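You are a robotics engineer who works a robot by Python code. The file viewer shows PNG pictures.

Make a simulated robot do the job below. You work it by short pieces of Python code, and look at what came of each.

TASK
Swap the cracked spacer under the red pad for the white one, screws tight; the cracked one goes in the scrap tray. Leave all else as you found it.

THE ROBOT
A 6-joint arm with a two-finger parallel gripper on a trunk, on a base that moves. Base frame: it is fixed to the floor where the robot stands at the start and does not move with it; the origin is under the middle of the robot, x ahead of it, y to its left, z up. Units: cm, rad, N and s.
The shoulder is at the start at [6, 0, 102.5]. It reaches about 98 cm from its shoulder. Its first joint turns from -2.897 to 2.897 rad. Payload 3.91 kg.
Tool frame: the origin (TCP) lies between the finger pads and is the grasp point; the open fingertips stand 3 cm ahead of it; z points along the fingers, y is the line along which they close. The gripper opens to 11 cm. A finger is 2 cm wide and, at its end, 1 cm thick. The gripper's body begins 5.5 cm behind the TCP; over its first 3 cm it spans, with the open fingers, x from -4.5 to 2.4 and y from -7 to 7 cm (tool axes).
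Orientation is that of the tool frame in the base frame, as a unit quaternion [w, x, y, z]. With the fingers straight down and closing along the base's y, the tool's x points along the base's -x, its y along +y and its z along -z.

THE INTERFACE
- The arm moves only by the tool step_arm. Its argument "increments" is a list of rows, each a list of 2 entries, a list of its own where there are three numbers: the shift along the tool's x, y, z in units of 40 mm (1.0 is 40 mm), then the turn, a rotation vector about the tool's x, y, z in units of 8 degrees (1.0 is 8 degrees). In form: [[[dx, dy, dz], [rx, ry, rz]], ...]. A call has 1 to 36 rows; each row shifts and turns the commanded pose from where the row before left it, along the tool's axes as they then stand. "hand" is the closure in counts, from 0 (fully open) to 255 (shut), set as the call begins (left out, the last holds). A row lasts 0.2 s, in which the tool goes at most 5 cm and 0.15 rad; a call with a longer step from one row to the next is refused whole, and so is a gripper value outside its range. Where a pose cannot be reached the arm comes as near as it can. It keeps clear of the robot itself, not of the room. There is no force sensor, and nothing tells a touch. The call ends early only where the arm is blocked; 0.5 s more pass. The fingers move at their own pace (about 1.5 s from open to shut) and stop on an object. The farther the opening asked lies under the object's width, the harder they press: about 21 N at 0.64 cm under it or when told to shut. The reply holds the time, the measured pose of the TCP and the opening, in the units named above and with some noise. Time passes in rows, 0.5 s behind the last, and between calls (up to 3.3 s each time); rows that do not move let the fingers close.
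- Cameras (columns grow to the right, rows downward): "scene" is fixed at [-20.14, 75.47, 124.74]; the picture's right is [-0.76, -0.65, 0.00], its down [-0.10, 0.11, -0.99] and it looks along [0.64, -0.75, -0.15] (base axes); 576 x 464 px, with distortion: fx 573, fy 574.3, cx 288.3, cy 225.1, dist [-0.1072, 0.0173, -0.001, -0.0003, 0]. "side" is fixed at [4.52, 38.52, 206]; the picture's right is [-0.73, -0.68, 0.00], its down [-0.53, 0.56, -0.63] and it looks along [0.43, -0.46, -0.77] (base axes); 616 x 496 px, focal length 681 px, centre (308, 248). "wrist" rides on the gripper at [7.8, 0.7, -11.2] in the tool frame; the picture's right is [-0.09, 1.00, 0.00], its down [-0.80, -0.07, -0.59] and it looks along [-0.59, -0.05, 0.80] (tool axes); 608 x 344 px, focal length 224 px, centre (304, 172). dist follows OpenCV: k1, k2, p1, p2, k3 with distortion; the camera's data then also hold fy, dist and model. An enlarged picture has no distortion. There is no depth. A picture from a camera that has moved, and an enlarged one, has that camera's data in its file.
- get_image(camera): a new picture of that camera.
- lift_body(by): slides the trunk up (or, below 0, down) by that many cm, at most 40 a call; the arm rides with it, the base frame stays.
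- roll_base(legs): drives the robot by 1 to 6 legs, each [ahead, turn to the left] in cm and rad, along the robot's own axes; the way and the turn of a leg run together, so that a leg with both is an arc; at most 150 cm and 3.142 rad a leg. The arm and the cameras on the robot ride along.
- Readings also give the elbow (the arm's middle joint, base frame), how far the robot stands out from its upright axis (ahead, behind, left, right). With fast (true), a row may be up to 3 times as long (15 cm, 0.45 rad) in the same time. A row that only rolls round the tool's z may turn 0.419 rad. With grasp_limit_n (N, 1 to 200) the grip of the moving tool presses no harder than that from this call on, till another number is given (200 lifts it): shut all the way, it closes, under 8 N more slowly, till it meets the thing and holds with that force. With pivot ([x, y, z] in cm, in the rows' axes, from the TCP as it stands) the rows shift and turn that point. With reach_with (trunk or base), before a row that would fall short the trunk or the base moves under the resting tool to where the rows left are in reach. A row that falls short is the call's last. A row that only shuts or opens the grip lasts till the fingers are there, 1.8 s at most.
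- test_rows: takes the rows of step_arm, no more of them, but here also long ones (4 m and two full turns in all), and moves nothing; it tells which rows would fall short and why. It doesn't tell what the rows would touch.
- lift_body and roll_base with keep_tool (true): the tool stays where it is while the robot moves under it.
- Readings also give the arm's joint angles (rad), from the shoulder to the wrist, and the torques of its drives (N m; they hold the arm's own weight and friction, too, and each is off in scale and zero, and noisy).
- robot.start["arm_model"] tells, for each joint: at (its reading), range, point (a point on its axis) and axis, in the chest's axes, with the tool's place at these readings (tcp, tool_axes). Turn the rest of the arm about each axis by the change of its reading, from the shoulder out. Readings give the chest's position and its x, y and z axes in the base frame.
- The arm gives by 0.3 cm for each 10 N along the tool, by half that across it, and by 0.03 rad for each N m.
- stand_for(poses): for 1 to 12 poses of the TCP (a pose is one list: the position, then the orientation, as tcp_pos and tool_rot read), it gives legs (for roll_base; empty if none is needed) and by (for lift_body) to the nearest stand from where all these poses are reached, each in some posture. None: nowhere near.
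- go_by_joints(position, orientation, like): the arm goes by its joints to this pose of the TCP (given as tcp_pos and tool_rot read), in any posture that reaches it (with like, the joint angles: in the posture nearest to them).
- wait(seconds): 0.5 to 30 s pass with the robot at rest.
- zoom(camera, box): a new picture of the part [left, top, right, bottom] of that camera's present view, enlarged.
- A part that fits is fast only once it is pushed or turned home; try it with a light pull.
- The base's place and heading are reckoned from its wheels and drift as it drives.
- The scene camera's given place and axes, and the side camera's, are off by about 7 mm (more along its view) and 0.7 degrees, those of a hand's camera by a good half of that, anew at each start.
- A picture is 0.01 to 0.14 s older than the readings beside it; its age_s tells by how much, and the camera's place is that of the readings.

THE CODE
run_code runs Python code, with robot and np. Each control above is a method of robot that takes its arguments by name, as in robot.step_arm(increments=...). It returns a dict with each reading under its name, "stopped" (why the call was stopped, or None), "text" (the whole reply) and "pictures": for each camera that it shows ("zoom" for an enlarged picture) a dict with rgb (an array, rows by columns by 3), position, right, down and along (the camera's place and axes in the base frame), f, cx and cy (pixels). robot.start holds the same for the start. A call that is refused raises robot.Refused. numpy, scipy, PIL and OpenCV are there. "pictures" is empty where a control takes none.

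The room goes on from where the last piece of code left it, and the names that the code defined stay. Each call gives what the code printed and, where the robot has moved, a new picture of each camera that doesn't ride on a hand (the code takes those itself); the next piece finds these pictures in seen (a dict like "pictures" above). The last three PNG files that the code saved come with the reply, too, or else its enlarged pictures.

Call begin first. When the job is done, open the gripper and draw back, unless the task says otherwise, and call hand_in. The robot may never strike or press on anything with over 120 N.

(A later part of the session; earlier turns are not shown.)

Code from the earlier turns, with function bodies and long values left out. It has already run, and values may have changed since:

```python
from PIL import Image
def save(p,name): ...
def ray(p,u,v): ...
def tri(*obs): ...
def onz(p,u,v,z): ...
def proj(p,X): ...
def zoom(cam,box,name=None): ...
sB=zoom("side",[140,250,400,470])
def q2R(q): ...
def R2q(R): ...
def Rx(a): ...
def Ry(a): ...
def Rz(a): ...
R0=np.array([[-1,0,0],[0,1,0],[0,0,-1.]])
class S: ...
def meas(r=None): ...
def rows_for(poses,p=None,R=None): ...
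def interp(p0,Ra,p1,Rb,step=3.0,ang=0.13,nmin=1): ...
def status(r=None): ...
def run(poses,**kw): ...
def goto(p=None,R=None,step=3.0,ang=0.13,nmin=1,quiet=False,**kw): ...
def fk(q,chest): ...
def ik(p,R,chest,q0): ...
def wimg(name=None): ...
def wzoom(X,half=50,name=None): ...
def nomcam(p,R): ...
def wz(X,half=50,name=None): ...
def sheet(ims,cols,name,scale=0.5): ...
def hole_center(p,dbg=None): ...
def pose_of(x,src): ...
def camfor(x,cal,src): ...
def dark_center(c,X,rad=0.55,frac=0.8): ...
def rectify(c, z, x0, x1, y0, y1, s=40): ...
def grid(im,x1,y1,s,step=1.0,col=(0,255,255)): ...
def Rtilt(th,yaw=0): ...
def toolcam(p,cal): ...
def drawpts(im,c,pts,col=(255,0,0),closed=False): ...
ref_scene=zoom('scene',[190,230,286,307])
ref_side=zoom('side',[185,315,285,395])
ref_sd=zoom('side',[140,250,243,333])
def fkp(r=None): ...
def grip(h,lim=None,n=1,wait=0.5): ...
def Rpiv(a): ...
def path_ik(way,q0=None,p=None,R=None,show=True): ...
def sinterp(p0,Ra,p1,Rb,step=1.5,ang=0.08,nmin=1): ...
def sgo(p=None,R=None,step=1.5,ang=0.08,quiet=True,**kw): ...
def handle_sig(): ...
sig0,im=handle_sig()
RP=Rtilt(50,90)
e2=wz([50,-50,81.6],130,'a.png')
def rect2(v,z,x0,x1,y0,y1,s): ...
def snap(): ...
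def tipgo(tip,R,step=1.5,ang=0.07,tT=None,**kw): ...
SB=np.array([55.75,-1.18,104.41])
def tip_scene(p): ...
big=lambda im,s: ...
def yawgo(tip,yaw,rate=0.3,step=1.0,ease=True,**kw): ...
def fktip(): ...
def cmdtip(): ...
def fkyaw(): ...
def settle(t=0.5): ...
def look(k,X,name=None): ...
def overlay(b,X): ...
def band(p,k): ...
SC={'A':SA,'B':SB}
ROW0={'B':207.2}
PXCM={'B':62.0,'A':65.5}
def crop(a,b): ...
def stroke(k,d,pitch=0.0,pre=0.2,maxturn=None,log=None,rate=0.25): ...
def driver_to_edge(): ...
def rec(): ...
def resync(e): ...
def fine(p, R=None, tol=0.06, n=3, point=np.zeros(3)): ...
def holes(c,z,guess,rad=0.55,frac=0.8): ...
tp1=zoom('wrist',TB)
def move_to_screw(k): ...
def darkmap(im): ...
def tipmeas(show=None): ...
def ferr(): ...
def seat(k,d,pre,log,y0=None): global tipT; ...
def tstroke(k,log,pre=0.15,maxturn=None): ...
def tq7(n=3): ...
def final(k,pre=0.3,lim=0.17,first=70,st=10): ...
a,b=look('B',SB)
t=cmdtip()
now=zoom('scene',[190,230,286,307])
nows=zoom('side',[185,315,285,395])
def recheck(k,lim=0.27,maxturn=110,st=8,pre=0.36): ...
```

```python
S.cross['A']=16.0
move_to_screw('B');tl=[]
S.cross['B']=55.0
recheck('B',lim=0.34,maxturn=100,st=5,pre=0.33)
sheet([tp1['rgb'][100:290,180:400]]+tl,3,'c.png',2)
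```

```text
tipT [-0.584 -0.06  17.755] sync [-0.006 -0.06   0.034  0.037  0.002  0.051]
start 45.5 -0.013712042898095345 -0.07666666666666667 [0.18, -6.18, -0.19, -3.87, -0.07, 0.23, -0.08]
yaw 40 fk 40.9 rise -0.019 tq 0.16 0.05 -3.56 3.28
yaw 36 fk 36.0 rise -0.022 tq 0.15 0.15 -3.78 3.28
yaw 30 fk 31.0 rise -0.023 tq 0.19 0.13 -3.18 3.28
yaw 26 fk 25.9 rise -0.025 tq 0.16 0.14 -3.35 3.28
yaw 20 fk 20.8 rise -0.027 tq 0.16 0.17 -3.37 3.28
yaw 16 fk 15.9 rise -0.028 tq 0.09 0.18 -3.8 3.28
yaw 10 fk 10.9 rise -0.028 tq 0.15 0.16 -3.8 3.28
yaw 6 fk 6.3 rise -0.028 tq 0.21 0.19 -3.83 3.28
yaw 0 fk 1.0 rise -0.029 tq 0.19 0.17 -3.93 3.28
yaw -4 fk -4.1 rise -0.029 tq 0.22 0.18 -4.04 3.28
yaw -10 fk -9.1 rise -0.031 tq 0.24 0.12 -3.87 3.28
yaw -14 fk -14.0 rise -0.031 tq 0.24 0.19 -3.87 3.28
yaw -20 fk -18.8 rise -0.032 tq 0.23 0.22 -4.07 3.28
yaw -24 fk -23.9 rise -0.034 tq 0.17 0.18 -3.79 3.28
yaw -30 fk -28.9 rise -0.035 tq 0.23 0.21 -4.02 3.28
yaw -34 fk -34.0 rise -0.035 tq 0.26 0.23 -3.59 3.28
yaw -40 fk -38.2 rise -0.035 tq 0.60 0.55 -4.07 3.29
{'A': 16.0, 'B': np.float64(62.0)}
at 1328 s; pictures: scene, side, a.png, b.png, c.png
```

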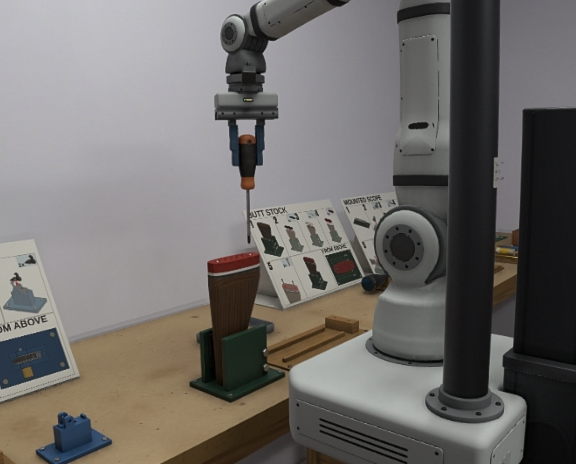

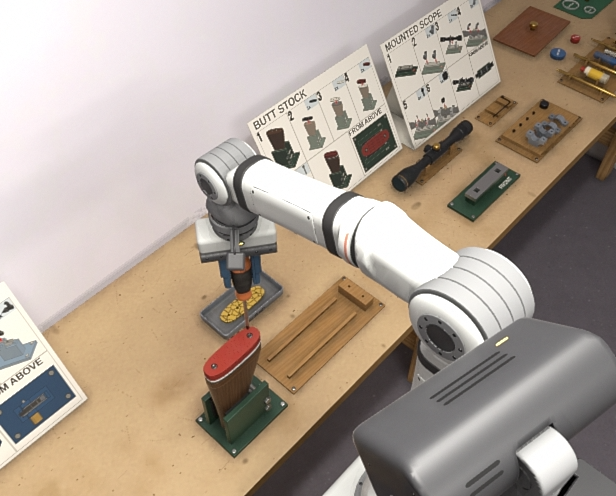

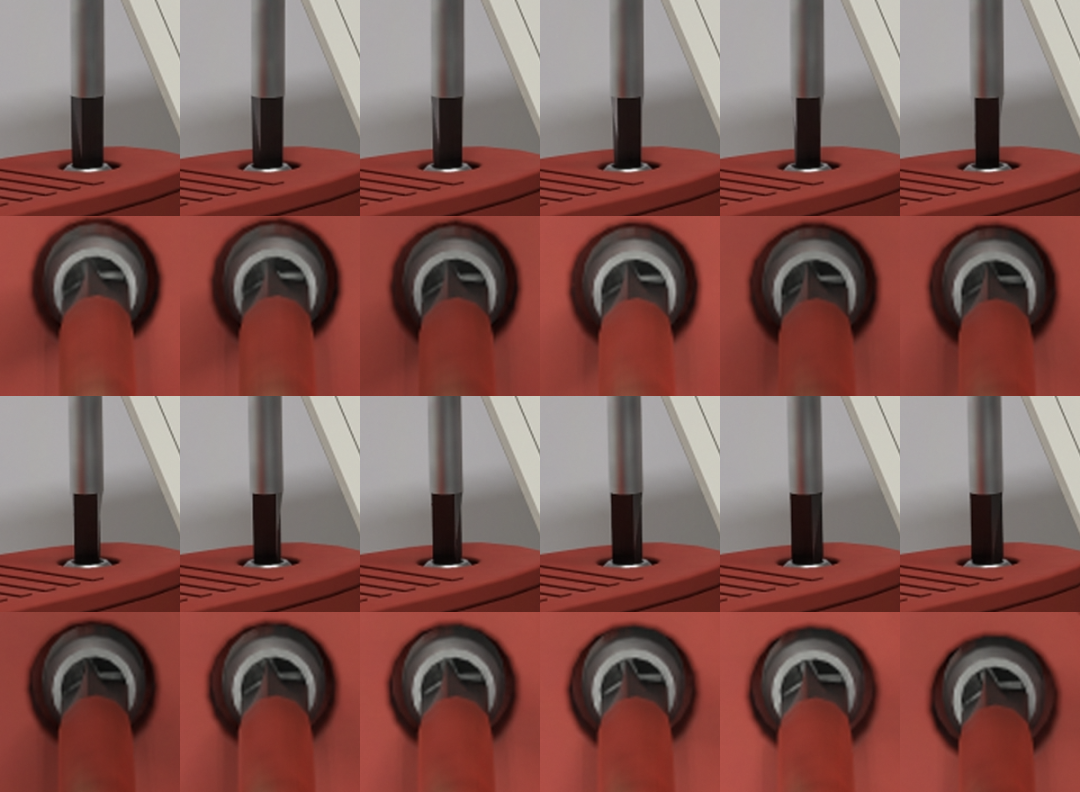

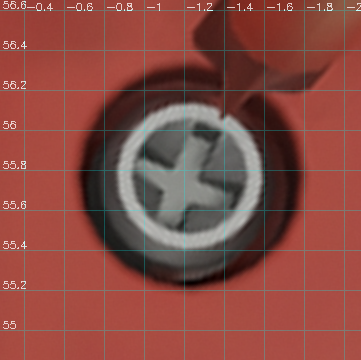

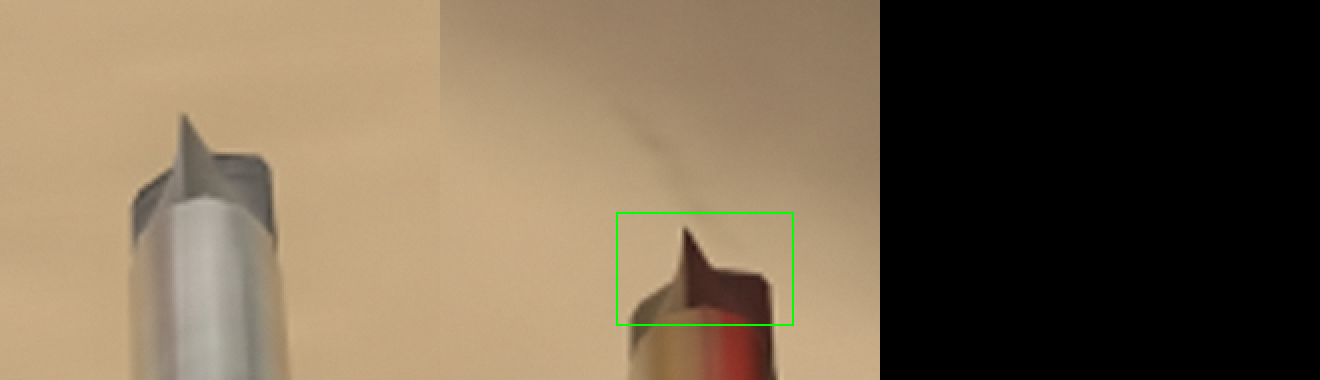

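```python
yawgo([SB[0],SB[1],107.5],S.yaw)
yawgo([SB[0]+3.5,SB[1],107.5],30,rate=0.14);settle();dxy,mx=tipmeas();print(dxy,mx);E=[ferr()]
if mx>0.75: tipT=np.r_[dxy,17.75]
tipgo([60,-16,108],R0,step=1.5);E.append(ferr())
tipgo([60,-30,92],R0,step=2);E.append(ferr())
tipgo([58,-47,85],Rz(-90)@R0,step=1.5,ang=0.12);E.append(ferr());print(np.array(E));resync(np.mean(E[1:],0))
tipgo([58,-47,85],Rtilt(90,90),ang=0.12)
tipgo([62,-49,85],Rtilt(45,90));print(S.last['width'])
th=3.9+np.degrees(tipT[0]/17.75);RE3=Rtilt(th,90);print(th)
tipgo(np.array([46.5,-50,87])+RE3@tipT,RE3);status()
sgo([46.5,-50,83.5],RE3,step=1)
sgo([46.5,-50,82.4],RE3,step=0.5);settle();t0=S.last['joint torques'];print(fkp()[0],t0)
for z in (82.2,82.05,81.9,81.8,81.7,81.6,81.5):
    sgo([46.5,-50,z],RE3,step=0.4);settle();tq=S.last['joint torques'];print(fkp()[0],tq)
    if tq[1]>t0[1]+1.0 or tq[5]<t0[5]-0.3: break
zoom('side',[370,220,473,303],'a.png');zoom('wrist',[234,60,374,210],'b.png')
```

```text
[-0.756 -0.092] 0.9256839752197266
[[-0.034  0.227  0.005 -0.164  0.086  0.349]
 [-0.066  0.147 -0.021 -0.117  0.01   0.138]
 [ 0.033  0.161  0.047 -0.132 -0.016  0.291]
 [ 0.083  0.187 -0.091  0.106  0.089  0.332]]
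3.29
1.4593976946819063
t 1351.7 p [ 46.43 -50.    86.99] err [-0.07  0.   -0.01] rerr deg [ 0.24   0.161 -0.246] w 3.29 q [1.431, 1.168, 0.0, 1.742, 1.703, 1.511, 0.234] stop None
[ 46.419 -49.939  82.366] [-0.04, -28.05, -0.17, -2.12, 0.19, 1.56, -0.11]
[ 46.527 -49.938  82.09 ] [-0.03, -28.17, -0.29, -2.17, 0.19, 1.56, -0.1]
[ 46.528 -49.986  82.059] [-0.05, -27.89, -0.24, -2.12, 0.2, 1.56, -0.1]
[ 46.534 -50.03   81.822] [-0.06, -27.34, -0.2, -2.29, 0.2, 1.6, -0.1]
[ 46.528 -49.973  81.716] [-0.03, -27.21, -0.24, -1.92, 0.15, 1.33, -0.11]
[ 46.541 -50.054  81.685] [0.15, -25.74, -0.28, -1.81, 0.15, 0.5, -0.1]
at 1360 s; pictures: scene, side, a.png, b.png
```

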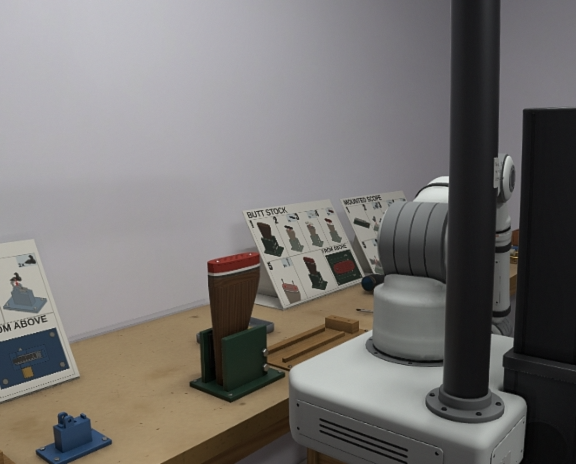

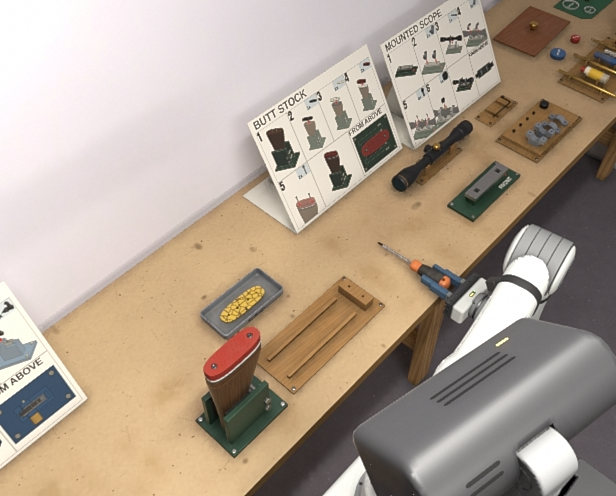

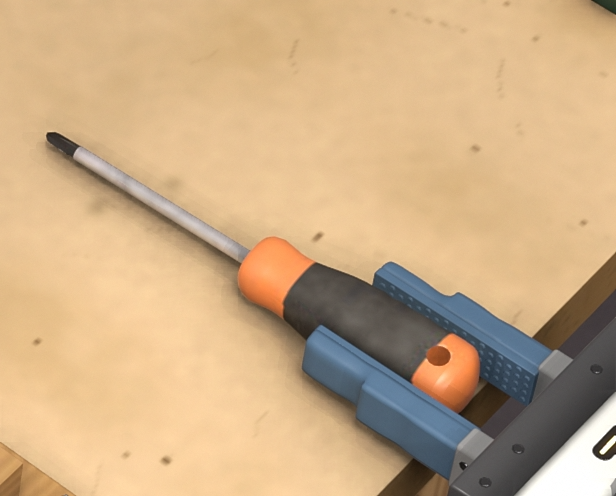

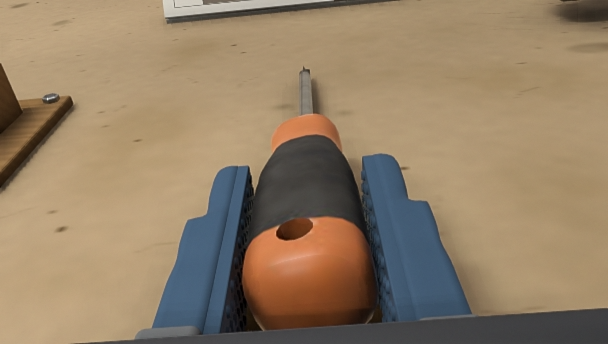

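```python
sgo([46.5,-50,81.72],RE3,step=0.3)
grip(165);grip(130)
sgo([45,-50,81.75],RE3);sgo([45,-50,90],RE3,step=2)
sgo([46.7,-50,90],RP,step=2,ang=0.12)
sgo([46.7,-50,85],RP,step=1.5)
sgo([46.7,-50,83.3],RP,step=0.5);settle();print(fkp()[0],ferr(),S.last['joint torques'])
e3=wz([50,-50,81.6],130);sheet([e2['rgb'],e3['rgb']],2,'a.png',1);print(handle_sig()[0],sig0,e2['cx'],e3['cx'],e2['cy'],e3['cy'])
```

```text
width 3.91 tq [-0.07, -27.35, -0.28, -2.04, 0.17, 1.33, -0.11]
width 5.43 tq [0.05, -27.43, -0.28, -2.05, 0.16, 1.3, -0.1]
[ 46.778 -50.04   83.24 ] [ 0.078 -0.04  -0.06  -0.161 -0.208 -0.141] [-0.03, -26.16, -0.28, -3.26, 0.19, 0.73, -0.09]
[ 58 280] [ 59 281] 308.7 308.7 292.4 292.4
at 1372 s; pictures: scene, side, a.png
```

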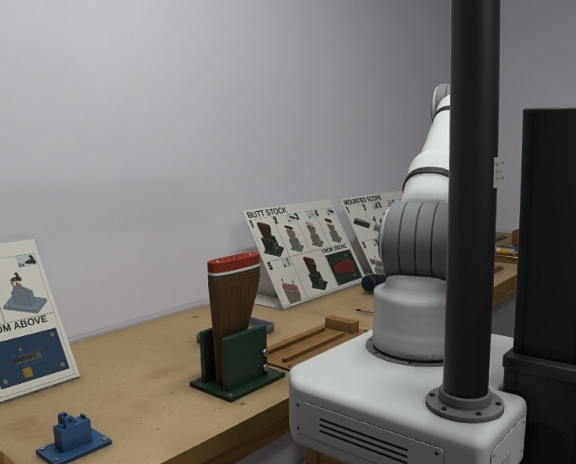

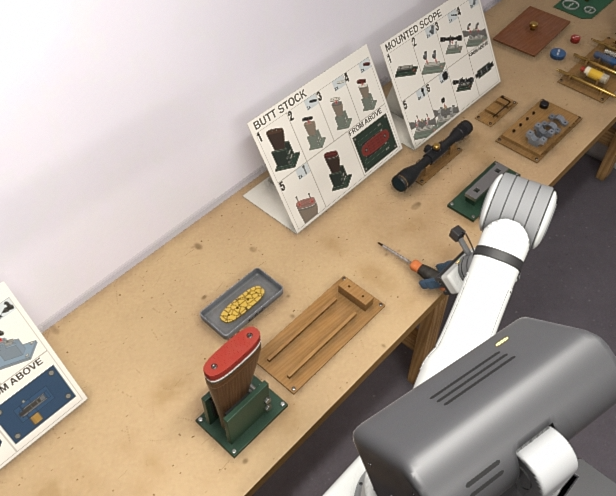

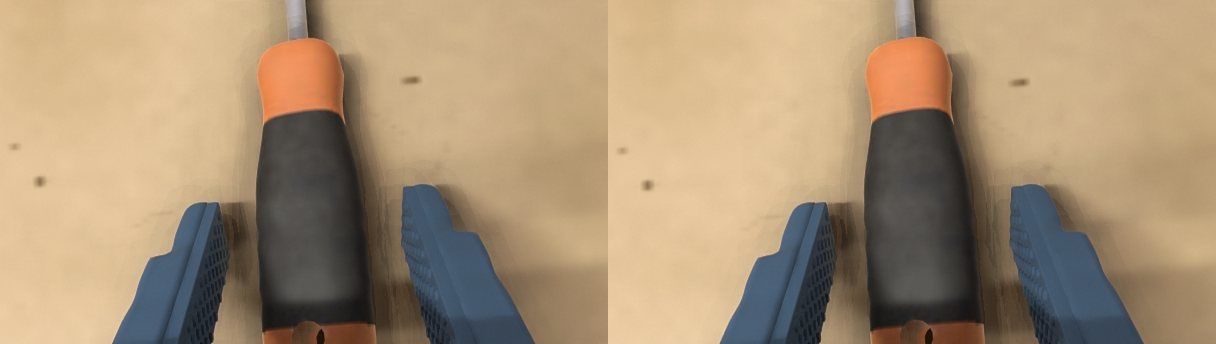

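```python
goto(S.p+[0.03,0,-0.05],quiet=True)
grip(165);grip(255);print(handle_sig()[0])
sgo([46.7,-50,84.5],RP,step=0.4)
sgo([52,-49,84.5],RP,step=1.0);fr=[]
for i in range(2):
    settle(3);s,im=handle_sig();fr.append(im);print(S.last['width'],s)
goto([52,-49,86.5],RP,quiet=True);goto([52,-49,84.5],RP,quiet=True);settle(1);s,im=handle_sig();fr.append(im);print(S.last['width'],s)
sig1=s;w1=S.last['width']
sheet(fr,3,'a.png',0.6)
```

```text
width 3.91 tq [0.04, -25.91, -0.27, -3.25, 0.2, 0.71, -0.11]
width 3.27 tq [0.03, -25.86, -0.18, -3.26, 0.22, 0.72, -0.13]
[ 58 280]
3.27 [ 58 280]
3.27 [ 58 280]
3.27 [ 58 280]
at 1386 s; pictures: scene, side, a.png
```

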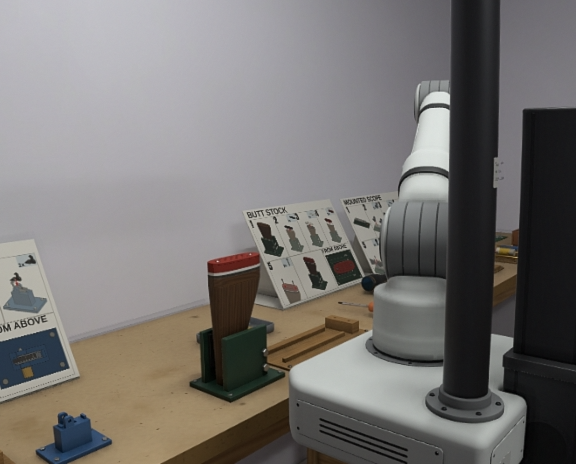

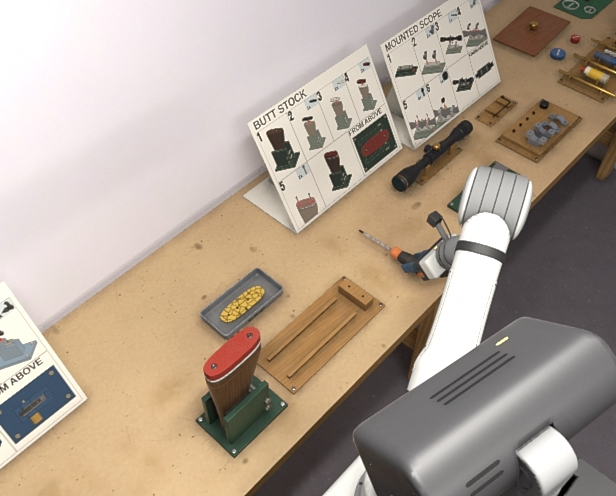

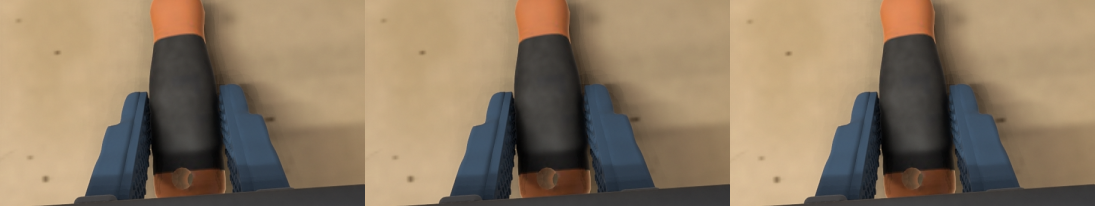

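```python
legs=[([55,-47,88],Rtilt(50,-270)),([58,-42,89],Rtilt(50,-270))]+[([58,-42,89],Rtilt(50,-a)) for a in range(225,-1,-45)]+[([66,-30,88],Rtilt(50)),([77,-16,87.7],Rtilt(50)),([85.62,-2.5,87.5],Rtilt(50,0.6))]
for p,R in legs:
    sgo(p,R,ang=0.07);s,im=handle_sig();print(p,S.last['width'],s,S.last['stopped'])
    if abs(S.last['width']-w1)>0.03 or np.abs(s-sig1).max()>4 or S.last['stopped']: print('slip');break
else:
    settle();e=ferr();print(e);resync(e*0.8)
    RG=Rtilt(50,0.6)
    sgo([85.62,-2.5,84.2],RG,step=1.0);settle();t0=S.last['joint torques'];print(t0)
    for z in (83.6,83.4,83.28,83.18):
        sgo([85.62,-2.5,z],RG,step=0.4);settle();tq=S.last['joint torques'];print(fkp()[0],tq)
        if tq[1]>t0[1]+1.2: break
zoom('scene',[135,295,207,353],'a.png')
```

```text
[55, -47, 88] 3.27 [ 58 280] None
[58, -42, 89] 3.27 [ 58 280] None
[58, -42, 89] 3.27 [ 58 280] None
[58, -42, 89] 3.27 [ 57 280] None
[58, -42, 89] 3.27 [ 57 280] None
[58, -42, 89] 3.27 [ 58 280] None
[58, -42, 89] 3.27 [ 58 280] None
[58, -42, 89] 3.27 [ 57 280] None
[66, -30, 88] 3.27 [ 58 280] None
[77, -16, 87.7] 3.27 [ 57 280] None
[85.62, -2.5, 87.5] 3.27 [ 57 280] None
[ 0.084 -0.181 -0.084  0.183  0.059 -0.313]
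[0.0, -31.43, -0.25, -5.13, -0.44, 0.66, -0.11]
[85.682 -2.45  83.841] [-0.04, -31.52, -0.17, -5.02, -0.43, 0.67, -0.11]
[85.578 -2.456 83.58 ] [0.05, -31.29, -0.21, -5.09, -0.44, 0.67, -0.1]
[85.653 -2.444 83.492] [-0.09, -31.24, -0.16, -5.01, -0.43, 0.65, -0.1]
[85.618 -2.457 83.255] [0.01, -31.44, -0.28, -5.01, -0.43, 0.69, -0.1]
at 1425 s; pictures: scene, side, a.png
```

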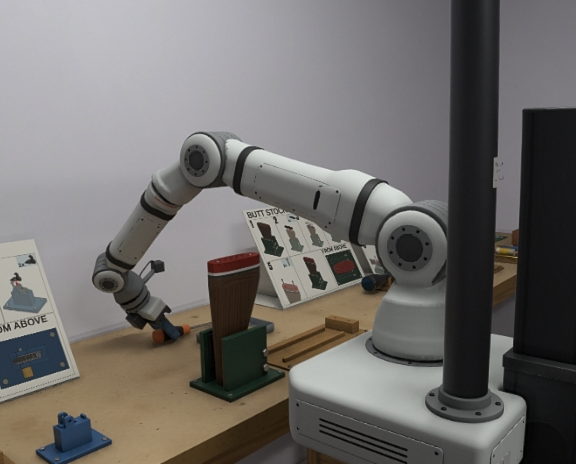

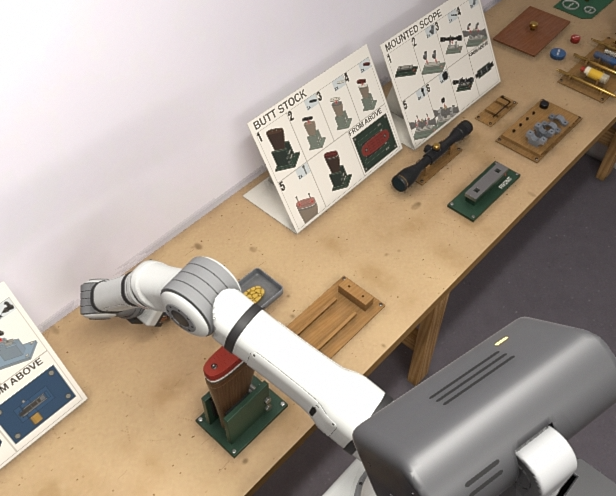

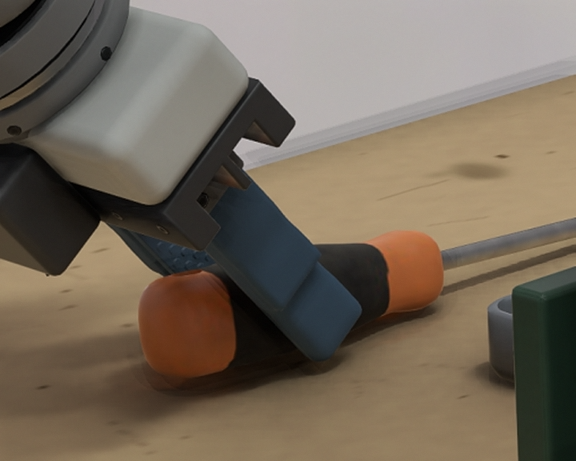

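```python
for z in (83.08,83.0,82.92):
    sgo([85.62,-2.5,z],RG,step=0.4);settle();tq=S.last['joint torques'];print(fkp()[0],tq)
    if tq[1]>t0[1]+0.9: break
grip(165);grip(120)
sgo([85.62,-2.5,93],RG,step=1.5)
sgo([80,-6,108],Rz(90)@R0,step=2.5,ang=0.12,hand=0)
sgo([62,-8,120],R0,step=2.5,ang=0.12)
sgo([48,-22,122],R0,step=2.5);settle(3);status()
sheet([ref_sd['rgb'],zoom('side',[140,250,243,333])['rgb']],2,'a.png',1)
sheet([sB['rgb'],zoom('side',[140,250,400,470])['rgb']],2,'b.png',1)
sheet([ref_scene['rgb'],zoom('scene',[190,230,286,307])['rgb']],2,'c.png',1)
```

```text
[85.642 -2.453 83.178] [-0.13, -31.44, -0.28, -5.01, -0.43, 0.66, -0.1]
[85.642 -2.453 83.178] [-0.03, -31.34, -0.3, -5.05, -0.44, 0.66, -0.1]
[85.695 -2.511 83.111] [-0.35, -29.46, -0.2, -4.36, -0.19, 0.15, -0.11]
width 3.86 tq [0.0, -31.26, -0.26, -4.82, -0.35, 0.55, -0.1]
width 5.78 tq [-0.02, -30.94, -0.28, -4.85, -0.36, 0.56, -0.1]
t 1443.5 p [ 47.98 -22.11 122.21] err [-0.02 -0.11  0.21] rerr deg [-0.344 -0.115 -0.   ] w 11.0 q [0.648, -0.093, 0.0, 1.983, -0.003, 1.246, -0.648] stop None
at 1443 s; pictures: scene, side, a.png, b.png, c.png
```

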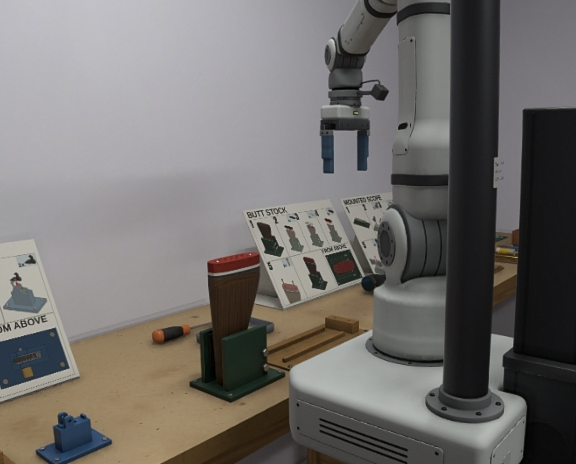

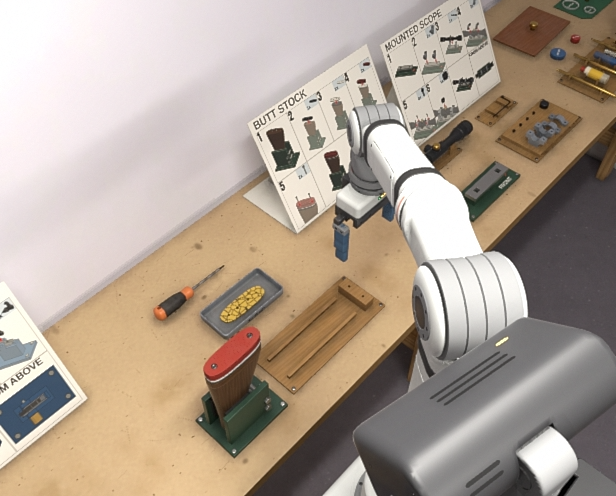

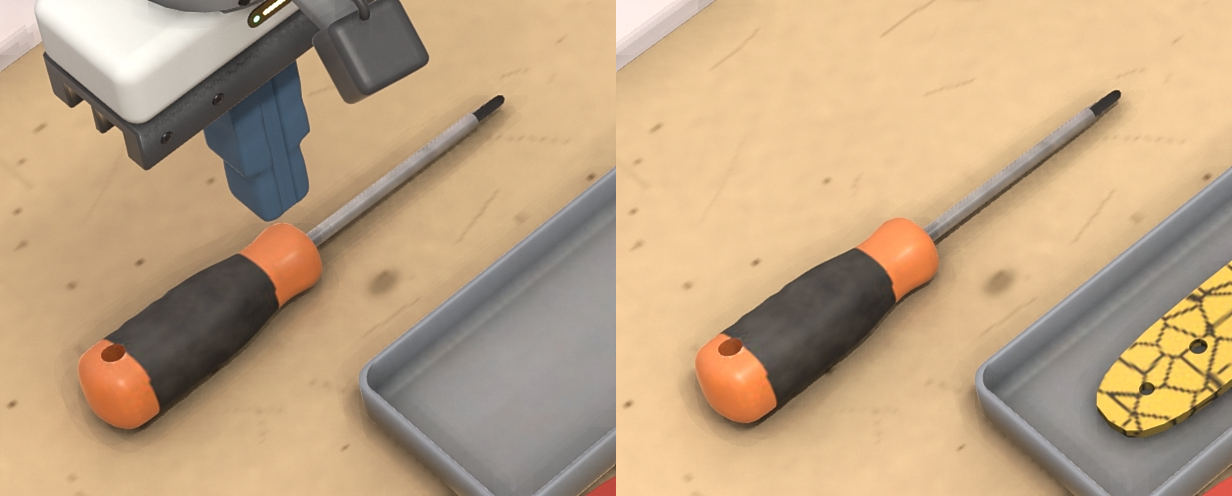

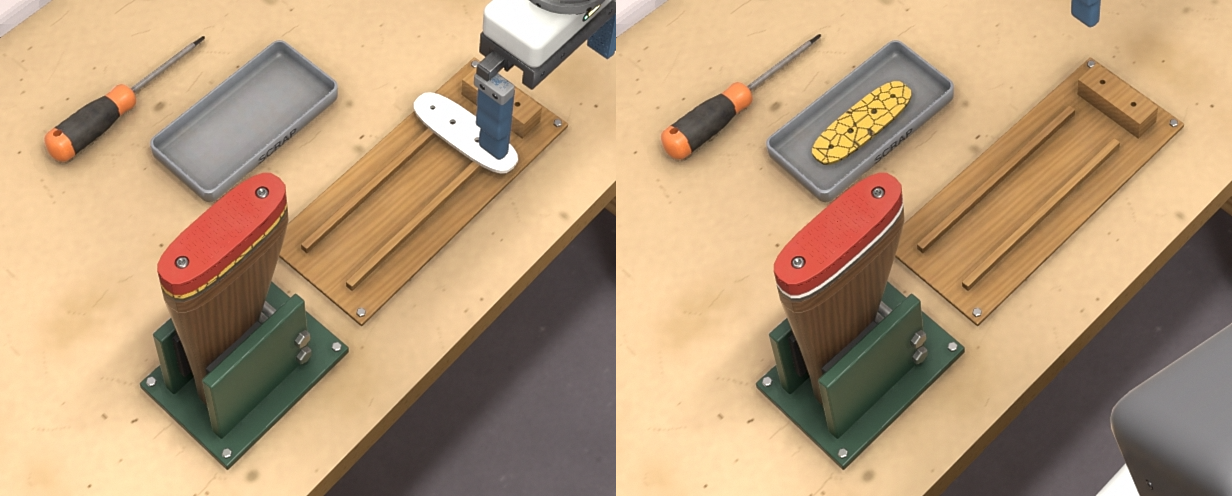

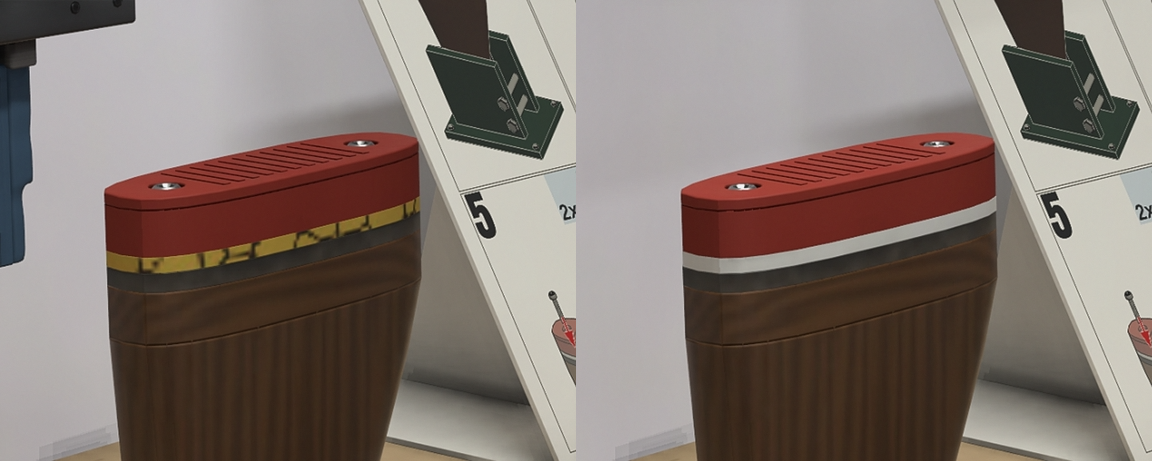

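Request:
hand_in()

```text
Handed in.
```

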